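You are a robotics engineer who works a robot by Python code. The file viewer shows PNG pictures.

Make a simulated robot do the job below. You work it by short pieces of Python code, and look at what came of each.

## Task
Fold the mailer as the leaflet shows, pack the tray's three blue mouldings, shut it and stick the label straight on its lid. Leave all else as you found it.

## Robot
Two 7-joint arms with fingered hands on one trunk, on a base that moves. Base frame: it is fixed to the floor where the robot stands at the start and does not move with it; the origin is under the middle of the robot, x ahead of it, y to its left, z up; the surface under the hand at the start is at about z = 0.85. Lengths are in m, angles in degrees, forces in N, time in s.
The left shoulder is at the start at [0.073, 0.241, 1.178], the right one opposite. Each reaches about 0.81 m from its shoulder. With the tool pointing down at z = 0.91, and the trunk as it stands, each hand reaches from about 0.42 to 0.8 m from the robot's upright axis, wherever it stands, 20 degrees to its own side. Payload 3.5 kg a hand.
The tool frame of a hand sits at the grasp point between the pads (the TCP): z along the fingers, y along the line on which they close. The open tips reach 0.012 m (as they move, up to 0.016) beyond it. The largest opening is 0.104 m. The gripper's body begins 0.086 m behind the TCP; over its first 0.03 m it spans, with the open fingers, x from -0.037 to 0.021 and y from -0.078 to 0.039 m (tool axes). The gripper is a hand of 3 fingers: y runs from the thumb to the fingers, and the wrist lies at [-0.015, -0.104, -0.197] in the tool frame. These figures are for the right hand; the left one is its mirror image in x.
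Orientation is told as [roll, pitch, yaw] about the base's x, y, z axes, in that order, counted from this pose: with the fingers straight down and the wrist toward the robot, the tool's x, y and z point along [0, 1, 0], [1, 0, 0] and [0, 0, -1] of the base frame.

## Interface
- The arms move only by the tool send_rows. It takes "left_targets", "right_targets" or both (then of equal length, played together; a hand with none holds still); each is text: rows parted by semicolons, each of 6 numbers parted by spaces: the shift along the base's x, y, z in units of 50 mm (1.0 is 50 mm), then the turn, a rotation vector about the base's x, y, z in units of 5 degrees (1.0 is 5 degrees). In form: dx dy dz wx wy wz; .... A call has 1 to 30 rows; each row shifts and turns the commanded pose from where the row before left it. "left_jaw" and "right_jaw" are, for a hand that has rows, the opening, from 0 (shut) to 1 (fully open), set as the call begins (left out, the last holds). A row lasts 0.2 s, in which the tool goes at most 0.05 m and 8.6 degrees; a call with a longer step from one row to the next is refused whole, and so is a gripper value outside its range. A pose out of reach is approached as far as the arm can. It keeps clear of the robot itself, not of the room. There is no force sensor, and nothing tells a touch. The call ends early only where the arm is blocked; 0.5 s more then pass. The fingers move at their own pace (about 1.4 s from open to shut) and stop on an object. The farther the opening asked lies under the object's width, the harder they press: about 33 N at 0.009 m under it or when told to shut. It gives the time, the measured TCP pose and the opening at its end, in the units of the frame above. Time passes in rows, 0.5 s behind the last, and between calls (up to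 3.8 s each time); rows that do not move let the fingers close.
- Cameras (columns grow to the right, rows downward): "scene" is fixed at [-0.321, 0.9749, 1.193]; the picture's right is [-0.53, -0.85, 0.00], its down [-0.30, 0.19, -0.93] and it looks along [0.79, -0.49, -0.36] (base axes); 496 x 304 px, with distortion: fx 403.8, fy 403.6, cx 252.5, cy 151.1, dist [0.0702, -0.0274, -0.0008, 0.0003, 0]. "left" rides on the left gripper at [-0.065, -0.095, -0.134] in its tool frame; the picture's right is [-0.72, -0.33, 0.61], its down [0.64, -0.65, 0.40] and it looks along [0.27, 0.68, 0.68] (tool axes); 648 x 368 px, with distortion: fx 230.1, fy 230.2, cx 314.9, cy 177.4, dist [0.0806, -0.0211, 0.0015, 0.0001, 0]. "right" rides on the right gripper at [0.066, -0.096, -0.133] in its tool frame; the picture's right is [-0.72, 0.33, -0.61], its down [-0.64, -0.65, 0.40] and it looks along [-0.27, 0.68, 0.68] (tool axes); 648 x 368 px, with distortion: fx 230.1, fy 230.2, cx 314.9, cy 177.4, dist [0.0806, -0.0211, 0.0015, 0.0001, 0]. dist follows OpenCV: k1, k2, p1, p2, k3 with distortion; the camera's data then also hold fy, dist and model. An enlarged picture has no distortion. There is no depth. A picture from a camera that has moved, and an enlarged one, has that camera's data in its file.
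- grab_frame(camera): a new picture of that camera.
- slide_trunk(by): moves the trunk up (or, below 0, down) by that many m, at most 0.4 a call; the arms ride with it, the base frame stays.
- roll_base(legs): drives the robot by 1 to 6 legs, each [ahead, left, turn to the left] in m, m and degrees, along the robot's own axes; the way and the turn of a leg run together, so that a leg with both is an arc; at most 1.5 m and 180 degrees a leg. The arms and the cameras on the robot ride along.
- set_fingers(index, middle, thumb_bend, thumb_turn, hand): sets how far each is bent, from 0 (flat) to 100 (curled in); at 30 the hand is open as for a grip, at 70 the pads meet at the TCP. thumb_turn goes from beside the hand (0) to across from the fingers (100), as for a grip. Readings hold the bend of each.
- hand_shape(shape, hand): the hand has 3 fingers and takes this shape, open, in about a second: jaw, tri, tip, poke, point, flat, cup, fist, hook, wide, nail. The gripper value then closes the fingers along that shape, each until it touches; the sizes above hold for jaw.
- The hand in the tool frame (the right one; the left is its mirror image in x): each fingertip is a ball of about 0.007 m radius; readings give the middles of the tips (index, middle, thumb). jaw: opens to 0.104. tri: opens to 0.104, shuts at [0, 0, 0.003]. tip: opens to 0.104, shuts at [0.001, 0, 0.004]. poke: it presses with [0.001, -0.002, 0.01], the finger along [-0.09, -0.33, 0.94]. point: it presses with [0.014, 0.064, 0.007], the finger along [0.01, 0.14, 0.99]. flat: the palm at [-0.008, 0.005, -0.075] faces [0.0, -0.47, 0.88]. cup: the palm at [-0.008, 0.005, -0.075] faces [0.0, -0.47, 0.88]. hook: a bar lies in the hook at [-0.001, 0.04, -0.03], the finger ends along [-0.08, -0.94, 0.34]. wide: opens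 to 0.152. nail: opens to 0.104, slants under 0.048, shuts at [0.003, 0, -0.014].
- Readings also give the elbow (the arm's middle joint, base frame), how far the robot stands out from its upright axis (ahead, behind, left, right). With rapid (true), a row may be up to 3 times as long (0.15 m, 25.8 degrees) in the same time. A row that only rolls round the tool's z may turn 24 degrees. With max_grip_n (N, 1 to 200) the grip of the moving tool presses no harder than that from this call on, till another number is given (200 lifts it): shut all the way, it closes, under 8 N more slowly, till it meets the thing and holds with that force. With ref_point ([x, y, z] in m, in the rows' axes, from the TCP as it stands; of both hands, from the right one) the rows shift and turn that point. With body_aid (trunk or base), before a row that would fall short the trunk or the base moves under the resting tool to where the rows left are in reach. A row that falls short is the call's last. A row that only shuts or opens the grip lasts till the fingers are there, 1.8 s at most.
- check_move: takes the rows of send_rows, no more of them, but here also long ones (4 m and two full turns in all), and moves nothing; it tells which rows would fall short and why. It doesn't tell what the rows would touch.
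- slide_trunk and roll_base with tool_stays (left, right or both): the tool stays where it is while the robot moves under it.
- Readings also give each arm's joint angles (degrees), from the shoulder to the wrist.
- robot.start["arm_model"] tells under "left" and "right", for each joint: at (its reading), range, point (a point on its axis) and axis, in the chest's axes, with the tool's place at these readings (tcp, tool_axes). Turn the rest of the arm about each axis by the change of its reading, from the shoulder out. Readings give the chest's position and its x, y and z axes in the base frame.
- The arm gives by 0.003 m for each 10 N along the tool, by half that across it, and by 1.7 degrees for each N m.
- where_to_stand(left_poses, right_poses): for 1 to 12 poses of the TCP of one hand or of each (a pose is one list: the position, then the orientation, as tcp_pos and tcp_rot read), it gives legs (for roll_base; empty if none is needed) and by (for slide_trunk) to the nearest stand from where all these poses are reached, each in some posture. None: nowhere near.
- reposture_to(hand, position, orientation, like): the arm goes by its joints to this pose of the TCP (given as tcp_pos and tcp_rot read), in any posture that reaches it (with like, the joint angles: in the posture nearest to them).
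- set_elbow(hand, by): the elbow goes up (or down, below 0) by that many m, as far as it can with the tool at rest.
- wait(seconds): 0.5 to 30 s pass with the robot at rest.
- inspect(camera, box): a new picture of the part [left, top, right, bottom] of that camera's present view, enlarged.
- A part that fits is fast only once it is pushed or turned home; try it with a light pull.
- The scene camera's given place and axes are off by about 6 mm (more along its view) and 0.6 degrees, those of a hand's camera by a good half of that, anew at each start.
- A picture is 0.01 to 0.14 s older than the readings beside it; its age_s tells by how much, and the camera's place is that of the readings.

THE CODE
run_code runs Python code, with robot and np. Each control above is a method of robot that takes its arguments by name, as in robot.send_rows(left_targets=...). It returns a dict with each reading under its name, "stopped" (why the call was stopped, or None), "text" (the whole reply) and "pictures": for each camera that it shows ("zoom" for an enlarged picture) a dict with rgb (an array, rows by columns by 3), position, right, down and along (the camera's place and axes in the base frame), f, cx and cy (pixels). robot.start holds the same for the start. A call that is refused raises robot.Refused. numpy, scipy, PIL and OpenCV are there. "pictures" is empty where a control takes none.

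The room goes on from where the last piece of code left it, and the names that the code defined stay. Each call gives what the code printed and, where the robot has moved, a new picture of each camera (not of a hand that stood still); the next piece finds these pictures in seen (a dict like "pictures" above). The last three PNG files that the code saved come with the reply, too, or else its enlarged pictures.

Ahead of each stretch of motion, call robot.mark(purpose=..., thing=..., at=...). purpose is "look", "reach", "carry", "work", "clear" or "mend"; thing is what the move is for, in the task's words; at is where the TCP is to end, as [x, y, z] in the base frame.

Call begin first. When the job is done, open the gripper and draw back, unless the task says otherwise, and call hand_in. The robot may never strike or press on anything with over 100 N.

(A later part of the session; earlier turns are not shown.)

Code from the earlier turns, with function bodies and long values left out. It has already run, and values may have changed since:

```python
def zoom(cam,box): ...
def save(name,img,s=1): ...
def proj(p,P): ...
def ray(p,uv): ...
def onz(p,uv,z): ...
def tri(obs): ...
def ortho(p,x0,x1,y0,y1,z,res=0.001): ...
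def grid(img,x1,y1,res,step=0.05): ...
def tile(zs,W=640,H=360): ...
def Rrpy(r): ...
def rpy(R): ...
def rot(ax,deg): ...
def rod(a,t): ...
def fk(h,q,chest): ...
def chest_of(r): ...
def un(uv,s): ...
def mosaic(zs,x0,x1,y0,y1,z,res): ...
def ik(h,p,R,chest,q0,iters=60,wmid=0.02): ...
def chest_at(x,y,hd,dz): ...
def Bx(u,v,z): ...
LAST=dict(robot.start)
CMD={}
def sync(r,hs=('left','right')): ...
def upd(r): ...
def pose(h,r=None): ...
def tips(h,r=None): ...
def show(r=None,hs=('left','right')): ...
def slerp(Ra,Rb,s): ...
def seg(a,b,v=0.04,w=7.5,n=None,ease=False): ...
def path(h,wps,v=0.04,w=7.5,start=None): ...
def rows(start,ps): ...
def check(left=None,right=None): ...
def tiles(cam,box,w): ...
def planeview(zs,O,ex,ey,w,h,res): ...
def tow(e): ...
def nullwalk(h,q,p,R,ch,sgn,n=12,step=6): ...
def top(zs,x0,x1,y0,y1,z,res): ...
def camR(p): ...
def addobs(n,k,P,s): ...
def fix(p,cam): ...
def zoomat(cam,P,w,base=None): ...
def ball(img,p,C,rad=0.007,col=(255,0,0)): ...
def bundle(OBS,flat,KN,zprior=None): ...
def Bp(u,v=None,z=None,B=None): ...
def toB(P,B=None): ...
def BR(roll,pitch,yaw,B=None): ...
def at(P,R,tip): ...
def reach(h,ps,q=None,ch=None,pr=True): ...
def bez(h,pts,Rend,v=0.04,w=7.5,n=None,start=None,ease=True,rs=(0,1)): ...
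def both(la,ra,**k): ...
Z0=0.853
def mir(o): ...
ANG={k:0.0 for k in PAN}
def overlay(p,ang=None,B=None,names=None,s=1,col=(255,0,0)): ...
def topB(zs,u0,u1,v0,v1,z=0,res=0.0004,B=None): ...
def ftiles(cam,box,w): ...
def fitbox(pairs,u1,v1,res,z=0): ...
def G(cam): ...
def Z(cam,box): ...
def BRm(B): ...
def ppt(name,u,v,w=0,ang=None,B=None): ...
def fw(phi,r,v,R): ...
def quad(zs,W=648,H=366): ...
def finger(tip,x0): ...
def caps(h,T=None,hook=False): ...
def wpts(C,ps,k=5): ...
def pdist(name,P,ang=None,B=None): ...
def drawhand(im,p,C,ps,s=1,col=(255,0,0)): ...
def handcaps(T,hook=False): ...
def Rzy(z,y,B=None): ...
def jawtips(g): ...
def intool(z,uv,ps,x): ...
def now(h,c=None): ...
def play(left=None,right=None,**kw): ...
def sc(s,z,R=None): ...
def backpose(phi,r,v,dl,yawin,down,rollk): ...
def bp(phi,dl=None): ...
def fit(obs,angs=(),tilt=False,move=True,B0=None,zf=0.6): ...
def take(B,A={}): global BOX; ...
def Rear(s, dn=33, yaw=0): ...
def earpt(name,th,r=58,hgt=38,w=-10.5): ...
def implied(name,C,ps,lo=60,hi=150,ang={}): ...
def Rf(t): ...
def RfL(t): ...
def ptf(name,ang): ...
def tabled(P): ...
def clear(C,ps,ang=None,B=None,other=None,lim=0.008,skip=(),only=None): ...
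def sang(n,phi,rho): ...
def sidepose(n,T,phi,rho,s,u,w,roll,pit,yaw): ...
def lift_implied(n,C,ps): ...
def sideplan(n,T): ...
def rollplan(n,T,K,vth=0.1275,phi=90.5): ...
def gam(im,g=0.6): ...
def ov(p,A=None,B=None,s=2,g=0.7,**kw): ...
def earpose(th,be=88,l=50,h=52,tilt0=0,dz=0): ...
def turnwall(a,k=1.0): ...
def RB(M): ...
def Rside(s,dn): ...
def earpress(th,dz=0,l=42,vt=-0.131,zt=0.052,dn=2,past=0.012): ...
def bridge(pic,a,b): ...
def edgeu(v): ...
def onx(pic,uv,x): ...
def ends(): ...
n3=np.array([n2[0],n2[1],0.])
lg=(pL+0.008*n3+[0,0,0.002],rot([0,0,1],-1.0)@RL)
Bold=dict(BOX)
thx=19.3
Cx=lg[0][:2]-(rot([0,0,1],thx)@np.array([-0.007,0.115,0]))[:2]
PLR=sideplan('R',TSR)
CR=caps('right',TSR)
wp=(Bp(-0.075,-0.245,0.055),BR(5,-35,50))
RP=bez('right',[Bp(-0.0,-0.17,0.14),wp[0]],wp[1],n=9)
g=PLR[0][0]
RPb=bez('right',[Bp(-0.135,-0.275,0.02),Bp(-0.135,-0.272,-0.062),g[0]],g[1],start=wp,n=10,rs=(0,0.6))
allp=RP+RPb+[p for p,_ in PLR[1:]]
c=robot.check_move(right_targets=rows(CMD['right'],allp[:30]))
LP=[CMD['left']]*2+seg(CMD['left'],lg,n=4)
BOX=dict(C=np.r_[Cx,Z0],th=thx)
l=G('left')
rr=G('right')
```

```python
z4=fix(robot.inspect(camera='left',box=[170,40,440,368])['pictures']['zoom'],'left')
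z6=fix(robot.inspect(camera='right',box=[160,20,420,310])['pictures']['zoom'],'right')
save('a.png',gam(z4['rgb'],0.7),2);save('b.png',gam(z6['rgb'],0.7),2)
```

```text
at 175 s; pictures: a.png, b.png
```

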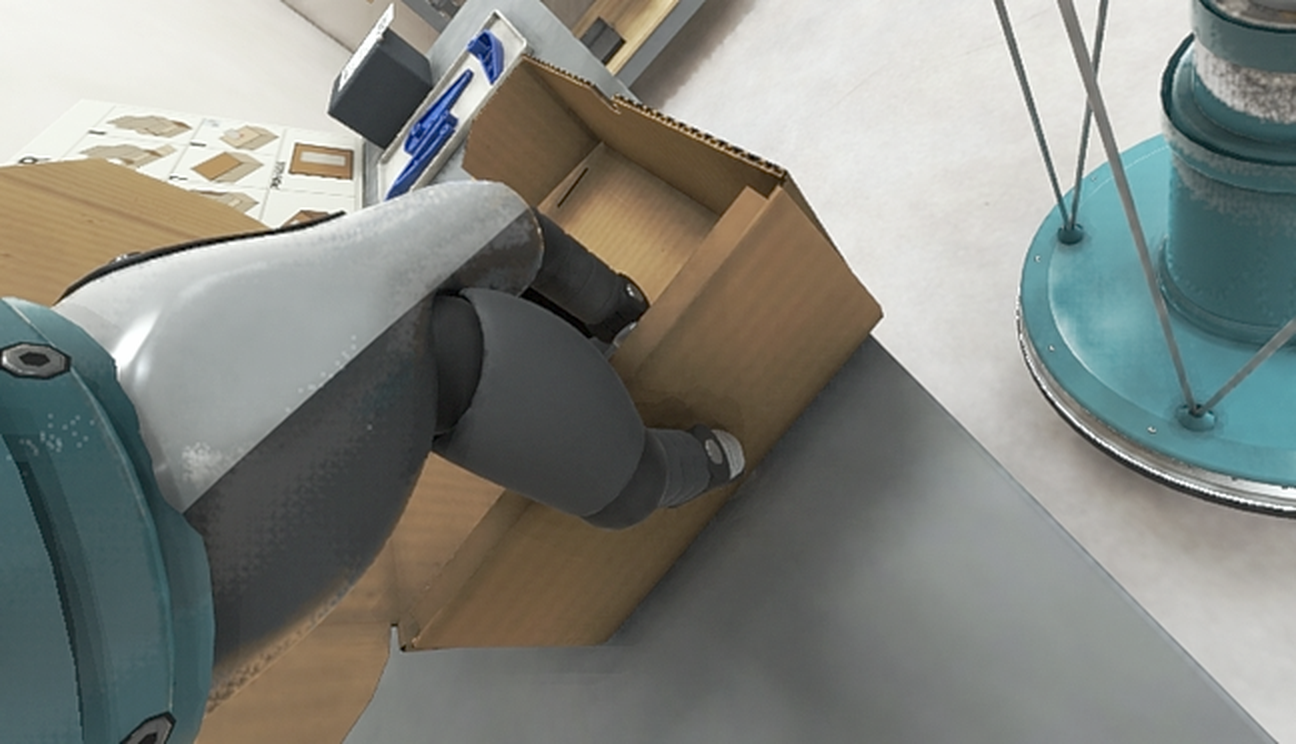

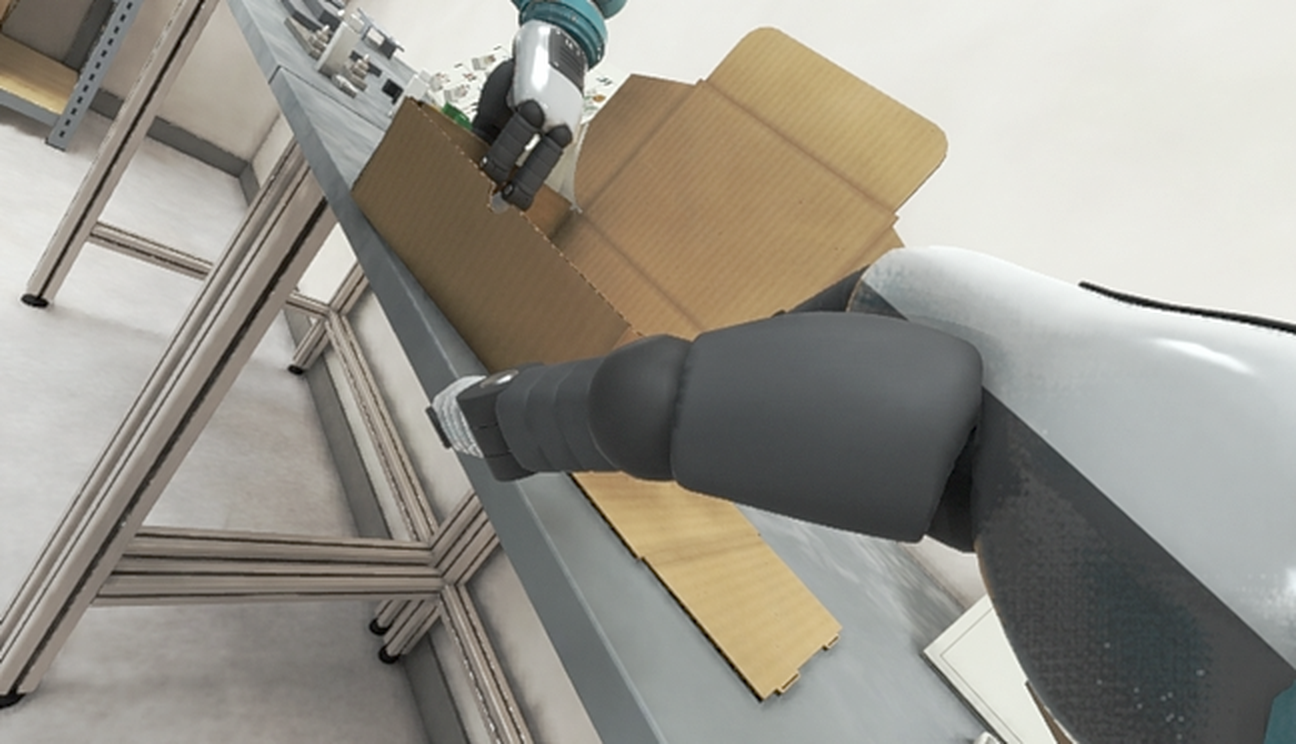

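```python
obs=[(z4,un((882,315),2),'outL',(-78,118.5,-3)),(z4,un((782,187),2),'outL',(-78,192,-3)),(z4,un((747,188),2),'brL',(-74,198.5,-3)),(z4,un((606,643),2),'outL',(78,118.5,-3)),(z4,un((413,646),2),'outL',(78,192,-3)),(z4,un((524,53),2),'front',(-148.5,-115.5,-3)),(z4,un((587,168),2),'base',(-56.3,-112,0)),(z4,un((603,142),2),'base',(-75,-114,0)),(z4,un((402,650),2),'back',(149.5,115.5,-3)),(z4,un((786,172),2),'front',(-148.5,115.5,-3)),
(z6,un((764,697),2),'inR',(-70.7,-269,0)),(z6,un((841,630),2),'inR',(70.7,-269,0)),(z6,un((638,556),2),'outR',(-78,-192,0)),(z6,un((353,191),2),'outL',(-78,118.5,-3)),(z6,un((408,98),2),'front',(-148.5,115.5,-3)),(z6,un((701,80),2),'lid',(298.7,107.5,0)),(z6,un((899,217),2),'lid',(298.7,-107.5,0))]
B,A=fit(obs,angs=('front','back','lid'),B0=dict(C=np.array([0.225,0.575,Z0]),th=35))
take(B,A);print('edge',edgeu(0.118),edgeu(-0.24))
Bt=dict(C=np.r_[Cx+np.array([0.0,0.0]),Z0],th=19.3)
def carry(pose_,B0,B1):
    Rr=rot([0,0,1],B1['th']-B0['th']);return (B1['C']+Rr@(pose_[0]-B0['C']),Rr@pose_[1])
lg=carry(CMD['left'],BOX,Bt);print(lg[0]-CMD['left'][0],rpy(lg[1]))
LP=seg(CMD['left'],lg,n=5)
print(robot.check_move(left_targets=rows(CMD['left'],LP))['text'])
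```

```text
res [3.  2.7 2.4 1.6 2.  1.5 2.2 1.  1.  2.4 2.6 4.3 2.9 2.7 2.1 0.2 1.4]
C [0.2255 0.5756 0.8547] th 32.6 pi 0.0 ro 0.0 {'front': 86.6, 'back': 85.6, 'lid': -2.3}
edge -0.06834162175352278 -0.1300405652051024
[-0.003  -0.0075  0.    ] [  0.       0.     -83.6534]
every row is in reach
left fingertips at the last pose, as now bent (base frame): [[0.148, 0.647, 0.883], [0.163, 0.653, 0.886], [0.15, 0.669, 0.884]]
at 175 s; pictures: scene
```

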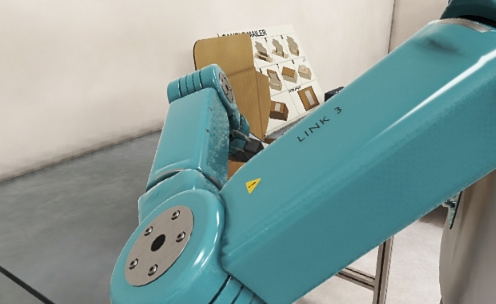

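```python
robot.mark(purpose='carry',thing='mailer (turn its right end over the bench edge)',at=[float(x) for x in lg[0]])
r=upd(robot.set_fingers(index=38,middle=38,thumb_bend=62,thumb_turn=100,hand='right'))
r=play(left=LP);show(r,('right',))
BOX=Bt
z4=fix(robot.inspect(camera='left',box=[170,20,460,340])['pictures']['zoom'],'left')
z6=fix(robot.inspect(camera='right',box=[160,20,440,330])['pictures']['zoom'],'right')
save('a.png',ov(z4),1);save('b.png',ov(z6),1)
```

```text
t 178.0 stopped None
left [0.1542 0.6556 0.8868] [ -0.3   0.3 -83.9] err mm [ 0.8  2.3 -2.3] deg [ 0.3  0.3 -0.2] gap 0.0045 jaw [69.0, 72.0, 66.0, 100.0]
   q [48.4, 34.1, -49.4, 105.2, 82.8, -83.1, -51.4] tips [[-0.0063, 0.0084, 0.0038], [0.0106, 0.0028, 0.002], [-0.0017, -0.0149, 0.0028]]
t 178.0 stopped None
right [0.2102 0.2989 0.9108] [  4.7 -34.6  69.5] err mm [-1.   0.4  2.8] deg [-0.5 -0.1  0. ] gap 0.053 fingers [38.0, 38.0, 49.0, 100.0]
   q [-33.1, 35.5, 25.6, 128.2, 105.3, -51.7, -64.5] tips [[0.0062, 0.0492, 0.0041], [-0.0109, 0.0492, 0.0041], [-0.0007, -0.0189, 0.0031]]
at 178 s; pictures: scene, right, left, a.png, b.png
```

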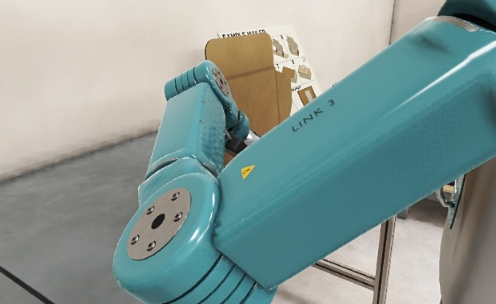

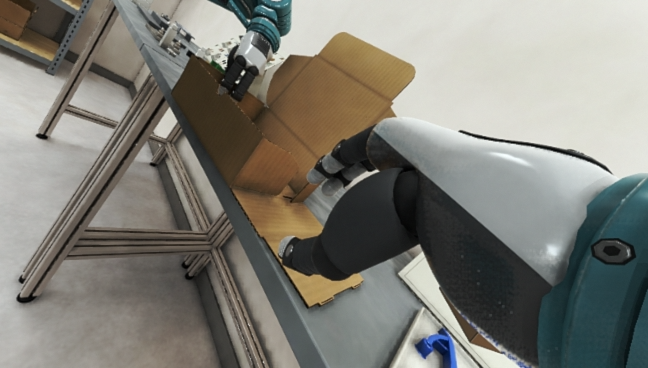

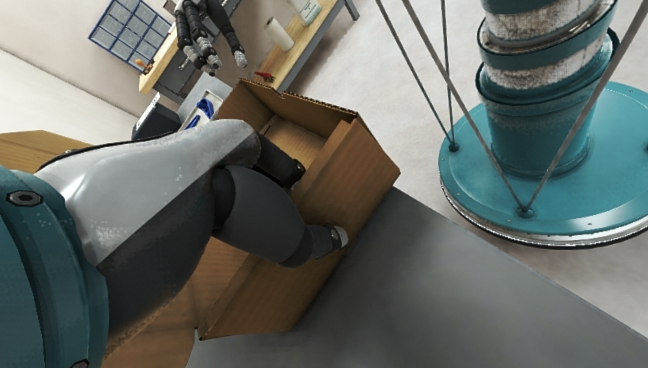

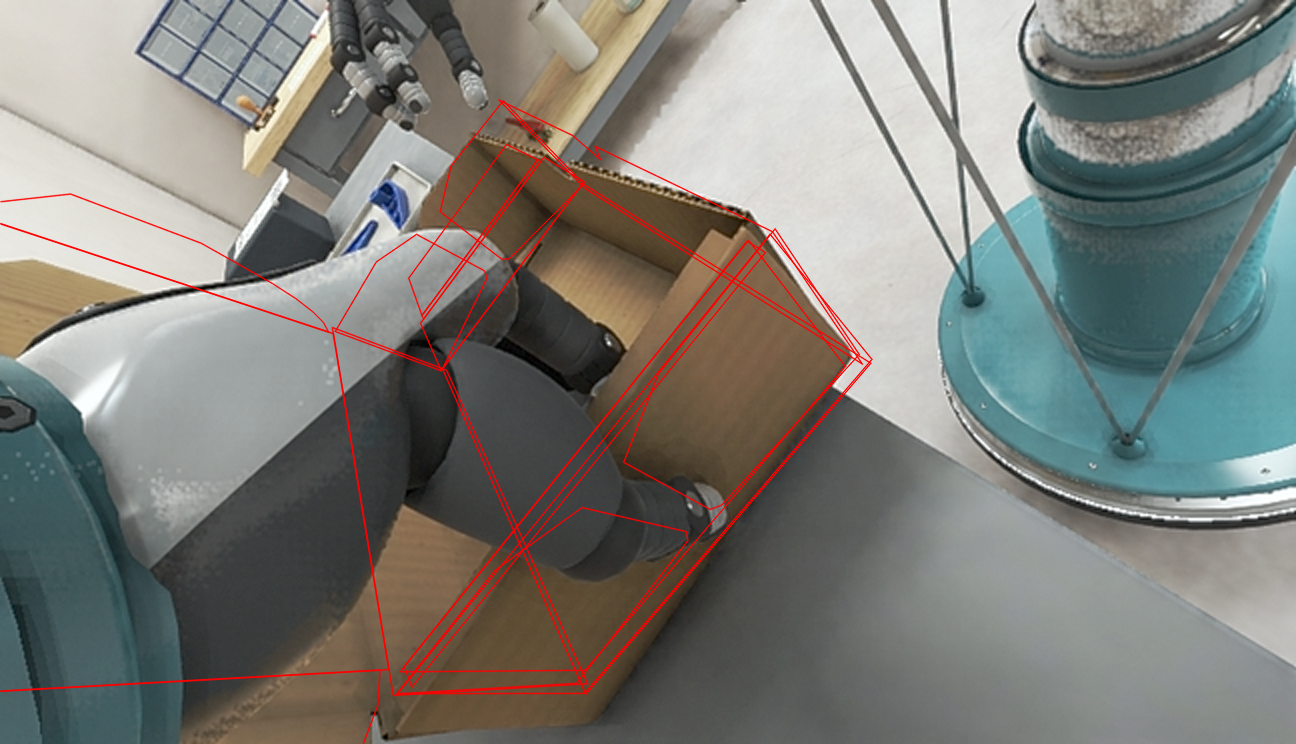

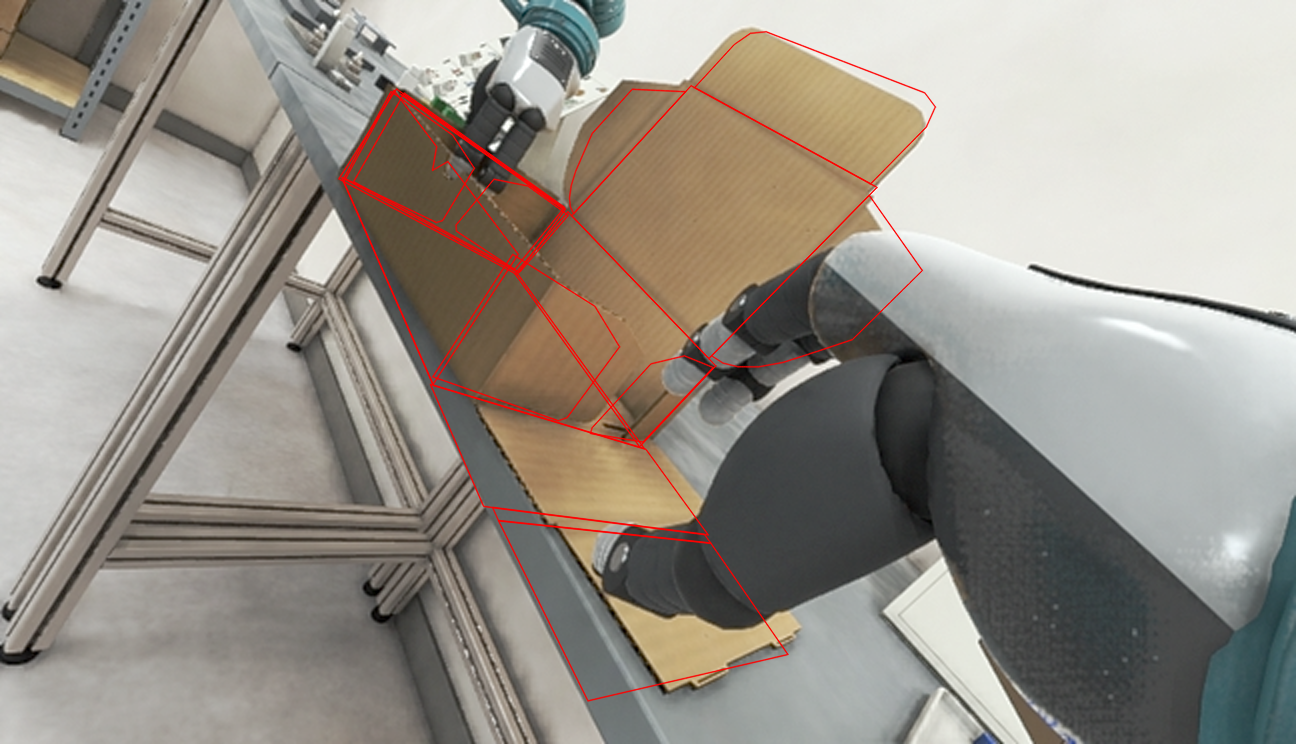

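```python
obs=[(z4,un((851,356),2),'outL',(-78,118.5,-3)),(z4,un((711,229),2),'brL',(-74,198.5,-3)),(z4,un((592,722),2),'outL',(78,118.5,-3)),(z4,un((473,135),2),'front',(-148.5,-115.5,-3)),(z4,un((541,244),2),'base',(-56.3,-112,0)),(z4,un((385,739),2),'back',(149.5,115.5,-3)),(z4,un((749,213),2),'front',(-148.5,115.5,-3)),
(z6,un((668,689),2),'inR',(-70.7,-269,0)),(z6,un((801,628),2),'inR',(70.7,-269,0)),(z6,un((548,523),2),'outR',(-78,-192,0)),(z6,un((479,406),2),'outR',(-78,-118.5,0)),(z6,un((339,177),2),'outL',(-78,118.5,-3)),(z6,un((389,89),2),'front',(-148.5,115.5,-3)),(z6,un((687,81),2),'lid',(298.7,107.5,0))]
B,A=fit(obs,angs=('front','back','lid'),tilt=True,B0=dict(C=np.array([0.21,0.56,Z0]),th=25))
take(B,A);print('edge',edgeu(0.118),edgeu(-0.24))
Bt=dict(C=np.r_[Cx,Z0],th=19.3)
lg=carry(CMD['left'],BOX,dict(C=Bt['C'],th=19.3));lg=(lg[0],rot([0,0,1],-1.0)@lg[1]);print(lg[0]-CMD['left'][0],rpy(lg[1]))
```

```text
res [3.3 2.2 2.4 1.  1.2 0.3 1.4 1.5 1.  2.2 1.  1.7 3.5 0.3]
C [0.2123 0.5618 0.8539] th 25.4 pi -0.3 ro 0.7 {'front': 86.8, 'back': 86.1, 'lid': -3.6}
edge -0.06463469267743686 -0.0809139947738333
[-0.0012 -0.0015  0.    ] [  0.      0.    -90.757]
at 178 s; pictures: none, as the robot has not moved
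```

```python
lg=(CMD['left'][0]-0.002*n3,rot([0,0,1],-8)@CMD['left'][1])
r=play(left=seg(CMD['left'],lg,n=4))
BOX=Bt
z4=fix(robot.inspect(camera='left',box=[170,20,460,340])['pictures']['zoom'],'left')
z6=fix(robot.inspect(camera='right',box=[160,20,440,330])['pictures']['zoom'],'right')
save('a.png',ov(z4),1);save('b.png',ov(z6),1)
```

```text
t 179.0 stopped None
left [0.1528 0.6525 0.8869] [ -0.1   0.3 -91.7] err mm [ 1.2 -0.  -2.2] deg [ 0.3  0.1 -0. ] gap 0.0045 jaw [69.0, 72.0, 66.0, 100.0]
   q [50.2, 32.5, -50.6, 102.4, 85.6, -86.4, -58.6] tips [[-0.0063, 0.0084, 0.0038], [0.0106, 0.0028, 0.002], [-0.0017, -0.0149, 0.0028]]
at 179 s; pictures: scene, left, a.png, b.png
```

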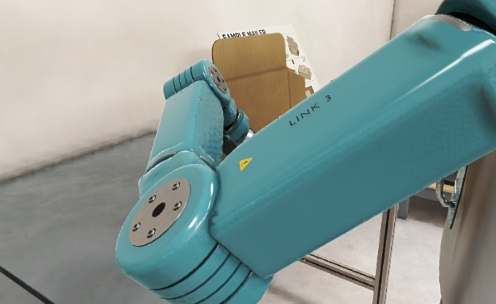

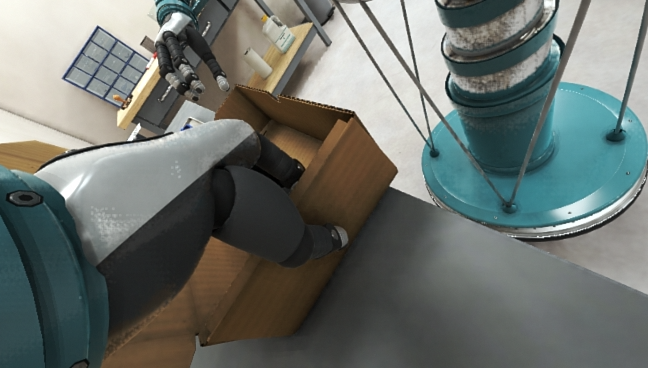

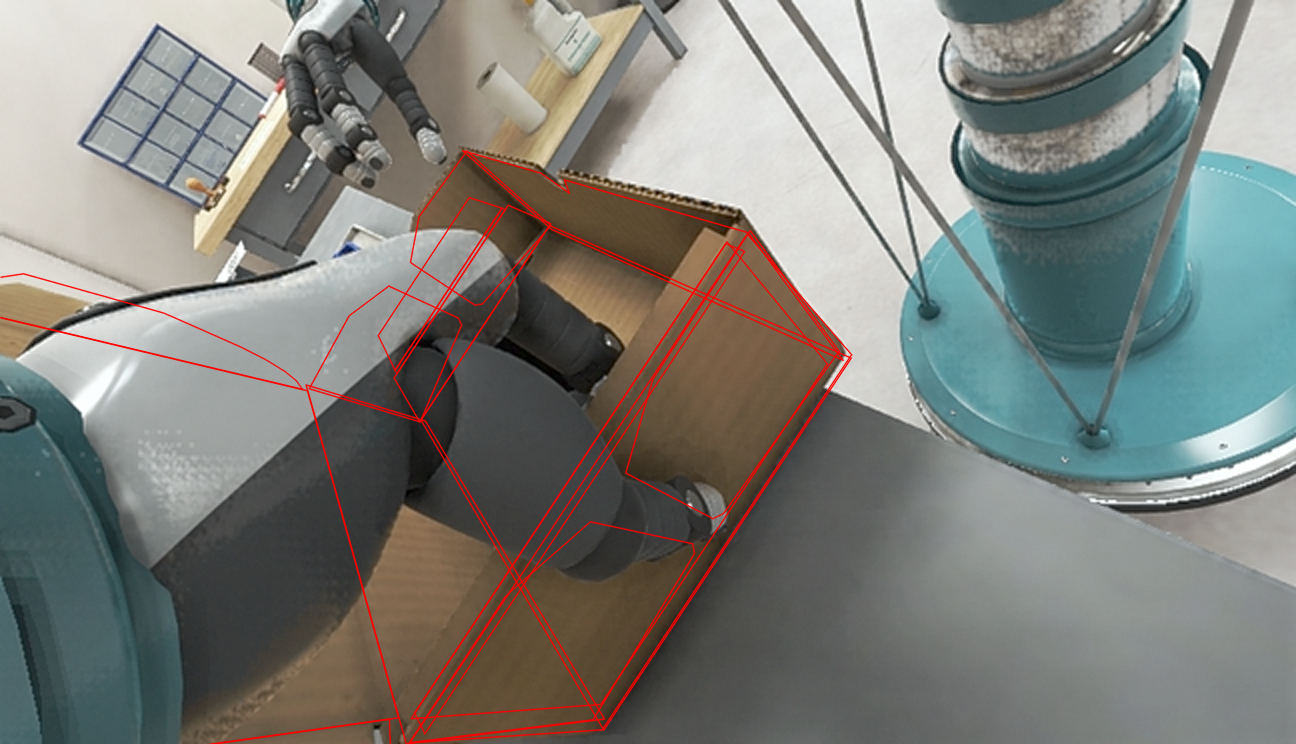

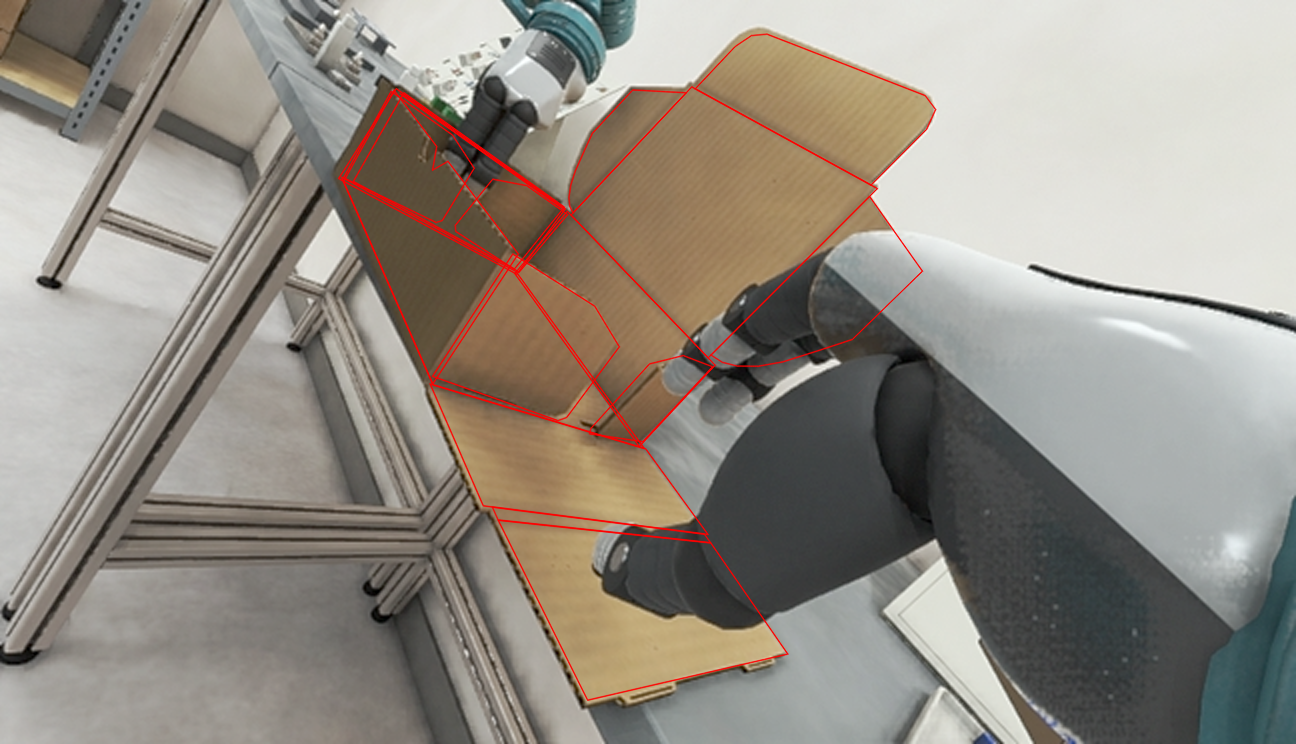

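```python
obs=[(z4,un((844,354),2),'outL',(-78,118.5,-3)),(z4,un((706,228),2),'brL',(-74,198.5,-3)),(z4,un((461,147),2),'front',(-148.5,-115.5,-3)),(z4,un((740,210),2),'front',(-148.5,115.5,-3)),
(z6,un((585,703),2),'inR',(-70.7,-269,0)),(z6,un((788,654),2),'inR',(70.7,-269,0)),(z6,un((481,510),2),'outR',(-78,-192,0)),(z6,un((428,385),2),'outR',(-78,-118.5,0)),(z6,un((335,172),2),'outL',(-78,118.5,-3)),(z6,un((381,80),2),'front',(-148.5,115.5,-3)),(z6,un((690,84),2),'lid',(298.7,107.5,0)),(z6,un((878,187),2),'lid',(298.7,-107.5,0))]
B,A=fit(obs,angs=('front','back','lid'),tilt=True);take(B,A);print('edge',edgeu(0.118),edgeu(-0.24))
hold=(Bp(0,0.035,0.009),BR(0,-1,-80))
LP=[CMD['left']]+bez('left',[CMD['left'][0]+[0,0,0.13],Bp(0,0.03,0.17),hold[0]],hold[1],n=13,rs=(0.2,0.8))
CLh=caps('left',np.array(jawtips(0.05))*[-1,1,1])
print([clear(CLh,p,lim=0.004) for p in LP])
TSR=np.array(LAST['right_fingertips']);CR=caps('right',TSR)
import io,contextlib
with contextlib.redirect_stdout(io.StringIO()): PLR=sideplan('R',TSR)
g=(PLR[0][0][0]-[0,0,0.004],PLR[0][0][1])
RPb=bez('right',[Bp(-0.135,-0.275,0.02),Bp(-0.135,-0.272,-0.066),g[0]],g[1],n=11,rs=(0,0.6))
RPb=[CMD['right']]*3+RPb
print([clear(CR,p,lim=0.006) for p in RPb])
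print(robot.check_move(left_targets=rows(CMD['left'],LP),right_targets=rows(CMD['right'],RPb))['text'])
```

```text
res [3.8 2.1 1.9 1.5 1.5 1.2 0.7 0.7 1.3 5.4 0.7 0.7]
C [0.2003 0.5524 0.8547] th 19.5 pi -0.1 ro 0.4 {'front': 87.4, 'back': 97.1, 'lid': -19.1}
edge -0.06213898375218108 -0.04146073645073323
[{}, {}, {}, {}, {}, {}, {}, {}, {}, {}, {}, {}, {}, {'index3-base': -1.3, 'middle3-base': -2.1, 'thumb3-base': -2.4, 'index3-table': 1.7, 'middle3-table': 0.9, 'thumb3-table': 0.6}]
[{}, {}, {}, {}, {}, {}, {}, {}, {}, {}, {}, {}, {}, {'middle2-inR': 2.4}]
every row is in reach
left fingertips at the last pose, as now bent (base frame): [[0.187, 0.577, 0.856], [0.199, 0.589, 0.858], [0.179, 0.599, 0.857]]
right fingertips at the last pose, as now bent (base frame): [[0.208, 0.306, 0.817], [0.222, 0.298, 0.823], [0.204, 0.255, 0.772]]
at 179 s; pictures: scene
```

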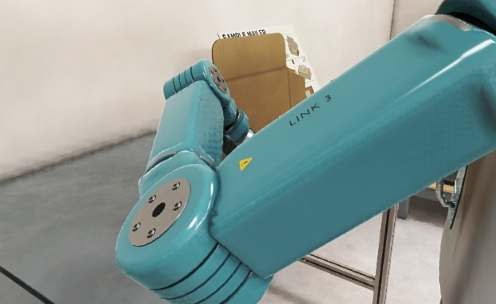

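```python
ANG.update({'back':86,'lid':-3,'front':86.5})
robot.mark(purpose='reach',thing='mailer: right end wall',at=[float(x) for x in g[0]])
r=play(left=[CMD['left']]+LP,right=[CMD['right']]+RPb,left_jaw=0.48)
print('L',(toB(tips('left'))*1000).round(1));print('R',(toB(tips('right'))*1000).round(1))
l=G('left');rr=G('right');s=G('scene');save('a.png',ov(l,s=2),1);save('b.png',ov(rr,s=1.5),1);save('c.png',ov(s,s=2),1)
```

```text
t 183.9 stopped None
left [0.189  0.587  0.8647] [  0.   -0.6 -60.6] err mm [0.4 1.6 2.7] deg [ 0.3  0.2 -0.1] gap 0.0505 jaw [51.0, 51.0, 50.0, 100.0]
   q [45.6, 26.8, -55.1, 107.8, 61.7, -71.1, -22.0] tips [[-0.0058, 0.0324, 0.0036], [0.0112, 0.0321, 0.0041], [-0.0008, -0.0349, 0.0031]]
right [0.2031 0.2691 0.7859] [-25.2 -44.7  79.7] err mm [-1.   2.2  0.8] deg [-0.3 -0.1  0.1] gap 0.053 fingers [38.0, 38.0, 49.0, 100.0]
   q [-32.0, 13.3, 22.3, 101.4, 122.5, -58.4, -128.8] tips [[0.0062, 0.0492, 0.0041], [-0.0109, 0.0492, 0.0041], [-0.0007, -0.0189, 0.0031]]
L [[ 0.7  3.4  8.4]
 [17.4  6.7  7.9]
 [-5.9 70.6  8.2]]
R [[ -75.7 -231.9  -37. ]
 [ -64.8 -244.   -31.8]
 [ -96.  -279.1  -82.2]]
at 184 s; pictures: scene, right, left, a.png, b.png, c.png
```

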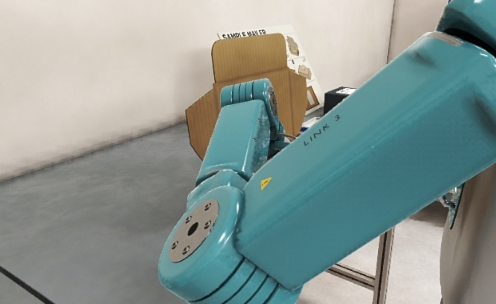

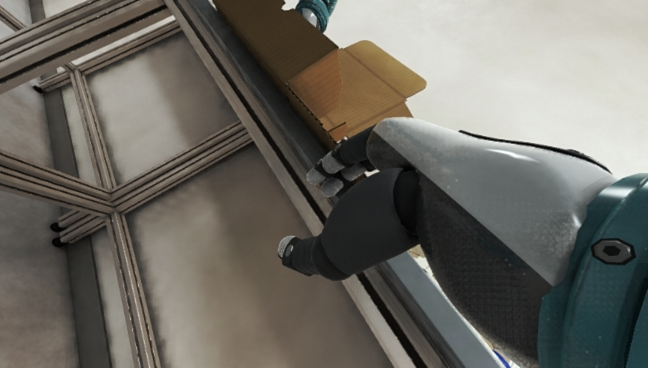

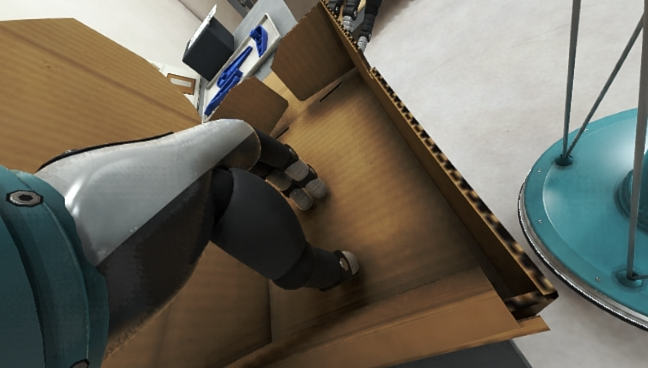

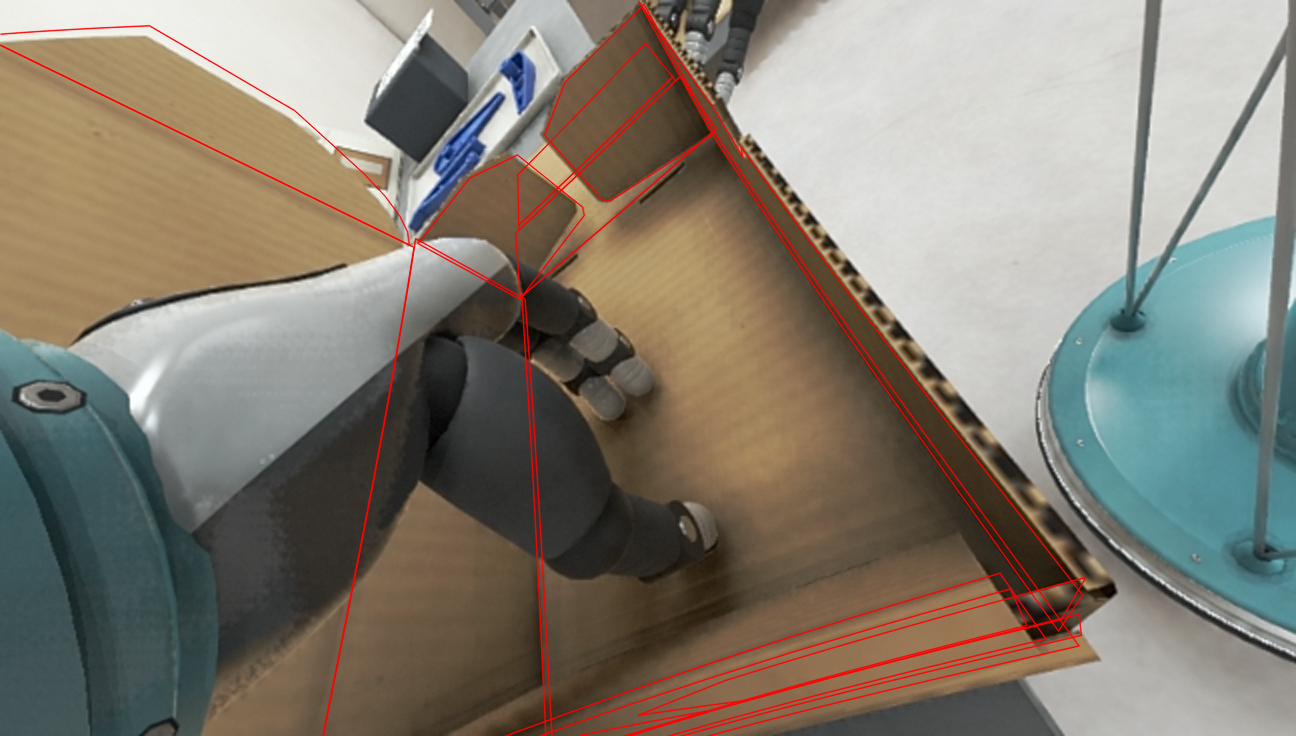

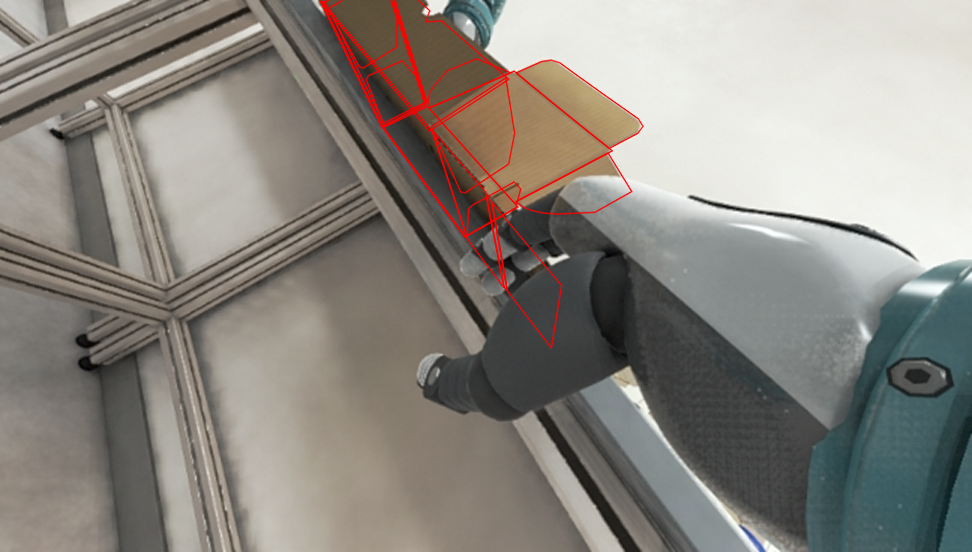

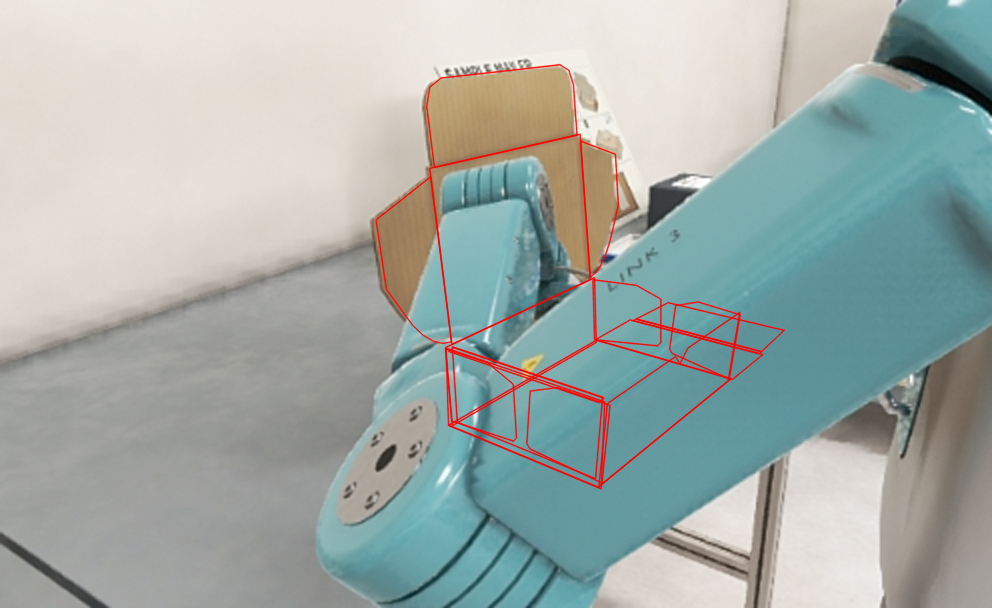

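```python
za=fix(robot.inspect(camera='left',box=[400,230,580,368])['pictures']['zoom'],'left')
zb=fix(robot.inspect(camera='left',box=[200,260,420,368])['pictures']['zoom'],'left')
save('a.png',gam(za['rgb'],0.6),2);save('b.png',gam(zb['rgb'],0.6),2);save('c.png',ov(za,names=['base','outL','brL','inL','front']),1)
print(toB(za['position']))
```

```text
[-0.0759  0.1203  0.1454]
at 184 s; pictures: a.png, b.png, c.png
```

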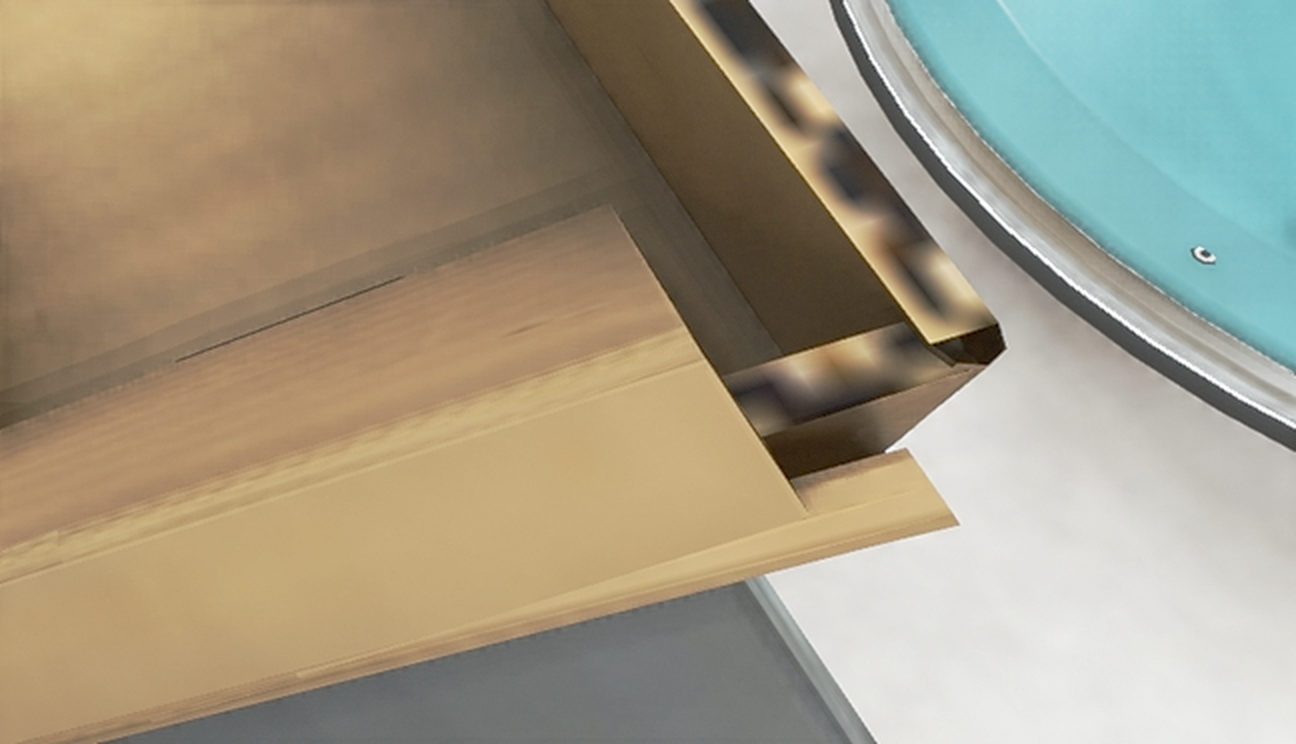

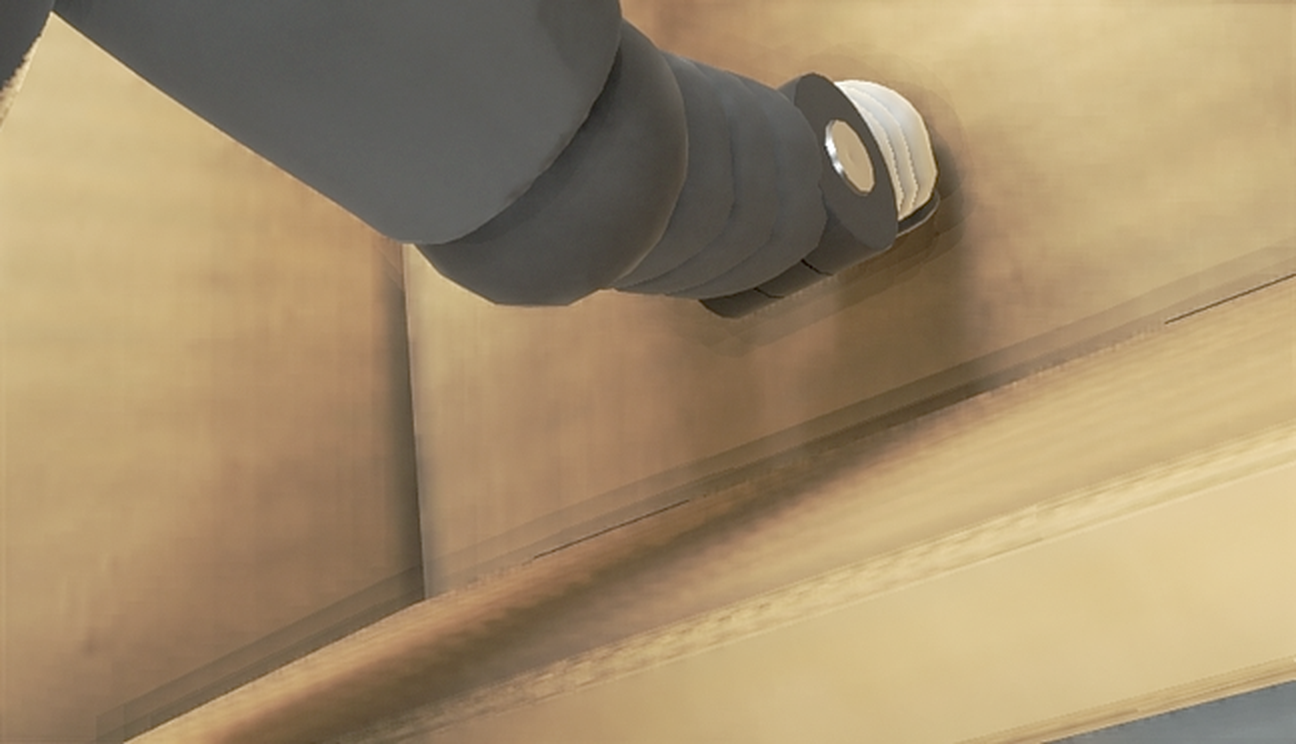

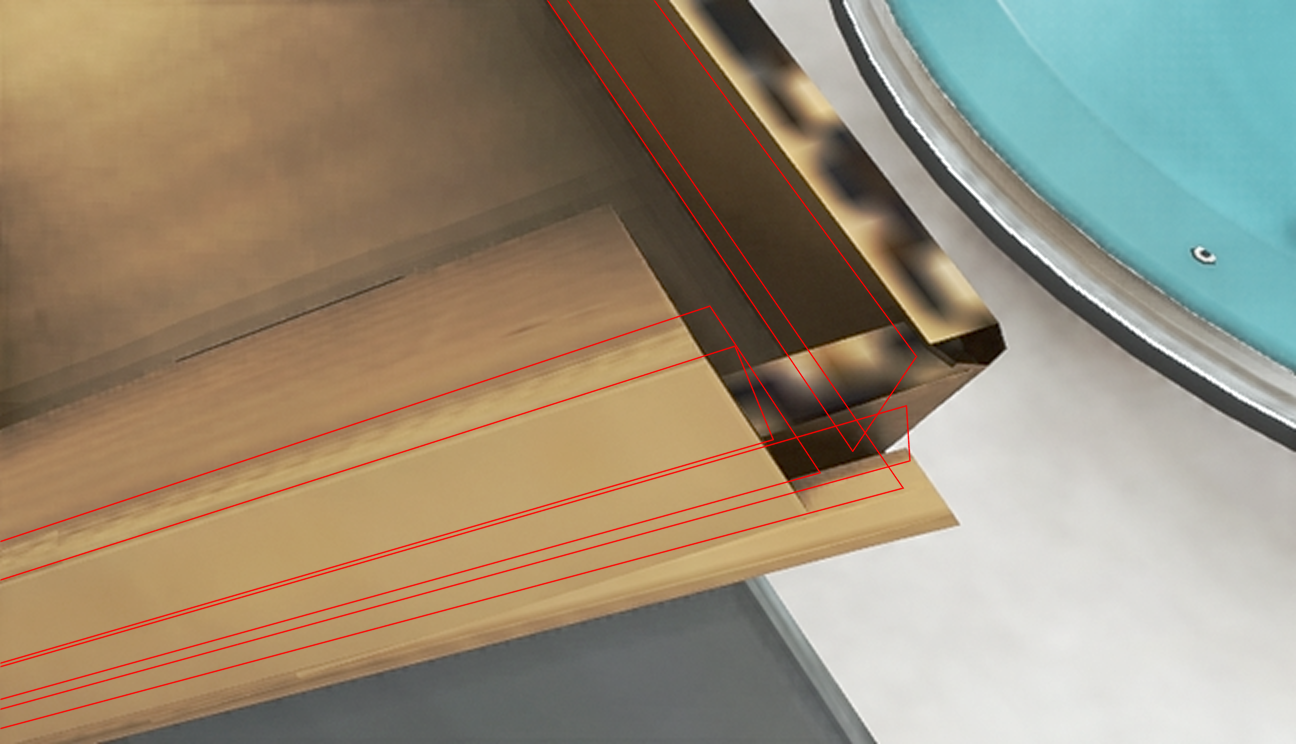

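```python
z3=fix(robot.inspect(camera='left',box=[200,0,380,150])['pictures']['zoom'],'left')
save('a.png',gam(z3['rgb'],0.7),2)
obs=[(za,un((612,206),2),'inL',(-70.7,269,-3)),(za,un((705,362),2),'brL',(-74,198.5,-3)),(za,un((805,512),2),'brL',(-74,192,-3)),(za,un((908,450),2),'outL',(-78,192,0)),(za,un((958,524),2),'outL',(-78,192,-3)),(za,un((930,343),2),'front',(-148.5,115.5,0)),(za,un((1000,325),2),'front',(-148.5,115.5,-3)),(za,un((547,0),2),'base',(-75,0,0),(-75,100,0)),(za,un((778,350),2),'base',(-75,0,0),(-75,100,0)),
(zb,un((425,598),2),'inL',(-70.7,269,-3),(70.7,269,-3)),(zb,un((125,741),2),'inL',(-70.7,269,-3),(70.7,269,-3)),(zb,un((408,300),2),'base',(75,0,0),(75,100,0)),(zb,un((960,744),2),'outL',(-78,192,-3),(78,192,-3)),
(l,un((641,203),2),'base',(-24.7,-112,0)),(l,un((683,166),2),'base',(-56.3,-112,0)),(l,un((576,257),2),'base',(24.7,-112,0)),(l,un((642,2),2),'front',(-148.5,-115.5,-3))]
B,A=fit(obs,angs=('front','inL','brL','outL'))
Bq=dict(C=np.r_[B['C'][:2],Z0],th=B['th'])
for nm,pt in (('outL',(0,192,-1.5)),('inL',(0,198.5,-1.5)),('inL',(0,269,-1.5)),('inL',(0,272.5,-1.5))): print(nm,pt,(toB(ppt(nm,*pt,A,Bq),Bq)*1000).round(1))
```

```text
res [0.2 0.6 0.7 0.8 0.4 0.7 0.2 0.8 0.3 1.3 1.7 0.2 0.6 1.6 0.3 0.7 0.9]
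C [0.2015 0.5528 0.8524] th 19.8 pi 0.0 ro -0.0 {'front': 86.0, 'inL': 103.1, 'brL': 64.2, 'outL': 89.2}
outL (0, 192, -1.5) [ -0.  119.5  72. ]
inL (0, 198.5, -1.5) [ -0.  113.7  74.9]
inL (0, 269, -1.5) [-0.  97.2  6.4]
inL (0, 272.5, -1.5) [-0.  96.4  2.9]
at 184 s; pictures: a.png
```

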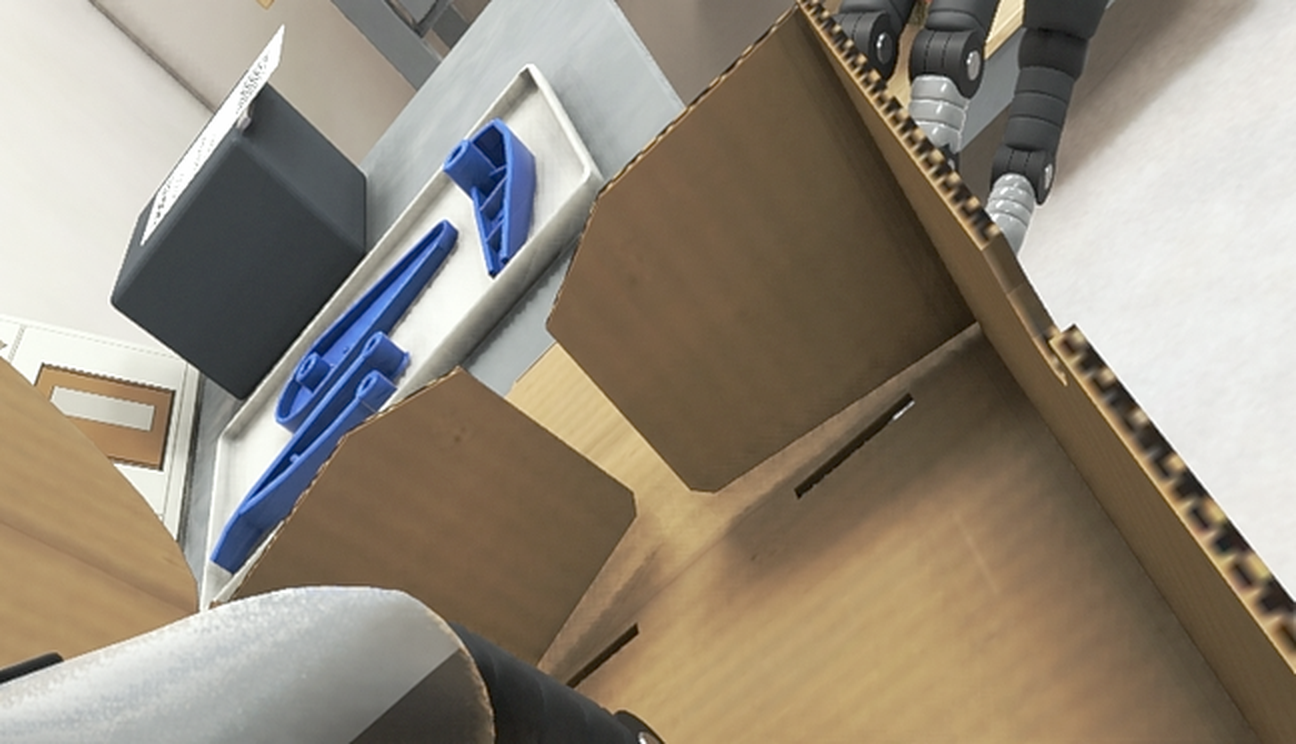

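```python
take(B,A)
with contextlib.redirect_stdout(io.StringIO()): PLR=sideplan('R',TSR)
P2=rollplan('R',TSR,[(88,-15,-3,90),(100,-9,-1,90)],vth=0.1305)
SW=[(p[0]-[0,0,0.002],p[1]) for p,_ in PLR[1:15]]+[(p[0]-[0,0,0.002],p[1]) for p,_ in P2]
CLh=caps('left')
print([clear(CR,p,a,other=(CLh,pose('left')),lim=0.004,only=['lid','wingR','back','front','flap']) for p,(_,a) in zip(SW,PLR[1:15]+P2)])
c=robot.check_move(right_targets=rows(CMD['right'],SW));print(c['text'])
if c['text'].startswith('every'):
    robot.mark(purpose='work',thing='mailer: right end wall',at=[float(x) for x in SW[-1][0]])
    r=play(right=SW);print('R',(toB(tips('right'))*1000).round(1))
    z=fix(robot.inspect(camera='right',box=[168,90,418,350])['pictures']['zoom'],'right')
    z2=fix(robot.inspect(camera='left',box=[190,0,410,160])['pictures']['zoom'],'left')
    A=sang('R',90,100);save('a.png',ov(z,A),1);save('b.png',ov(z2,A),1)
```

```text
rho 88 s 49 [[5.5, -64.5, 87.4], [-4.7, -130.5, 70.8]]
rho 100 s 49 [[7.5, -63.1, 76.6], [-2.7, -130.5, 66.9]]
[{}, {}, {}, {}, {}, {}, {}, {}, {}, {}, {}, {}, {}, {}, {}, {}]
every row is in reach
right fingertips at the last pose, as now bent (base frame): [[0.215, 0.49, 0.93], [0.231, 0.496, 0.93], [0.243, 0.429, 0.92]]
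t 188.2 stopped None
right [0.2371 0.4476 0.9263] [ -0.6  -8.9 109.7] err mm [0.7 1.6 2.4] deg [ 0.1 -0.6 -0.2] gap 0.0535 fingers [38.0, 40.0, 49.0, 100.0]
   q [40.3, 45.2, -38.3, 115.1, 87.3, -72.3, -41.3] tips [[0.0062, 0.0492, 0.0041], [-0.011, 0.0461, 0.0037], [-0.0007, -0.0189, 0.0031]]
R [[  -8.2  -61.8   76.8]
 [   9.   -65.    76.9]
 [  -1.4 -129.3   67.3]]
at 188 s; pictures: scene, right, a.png, b.png
```

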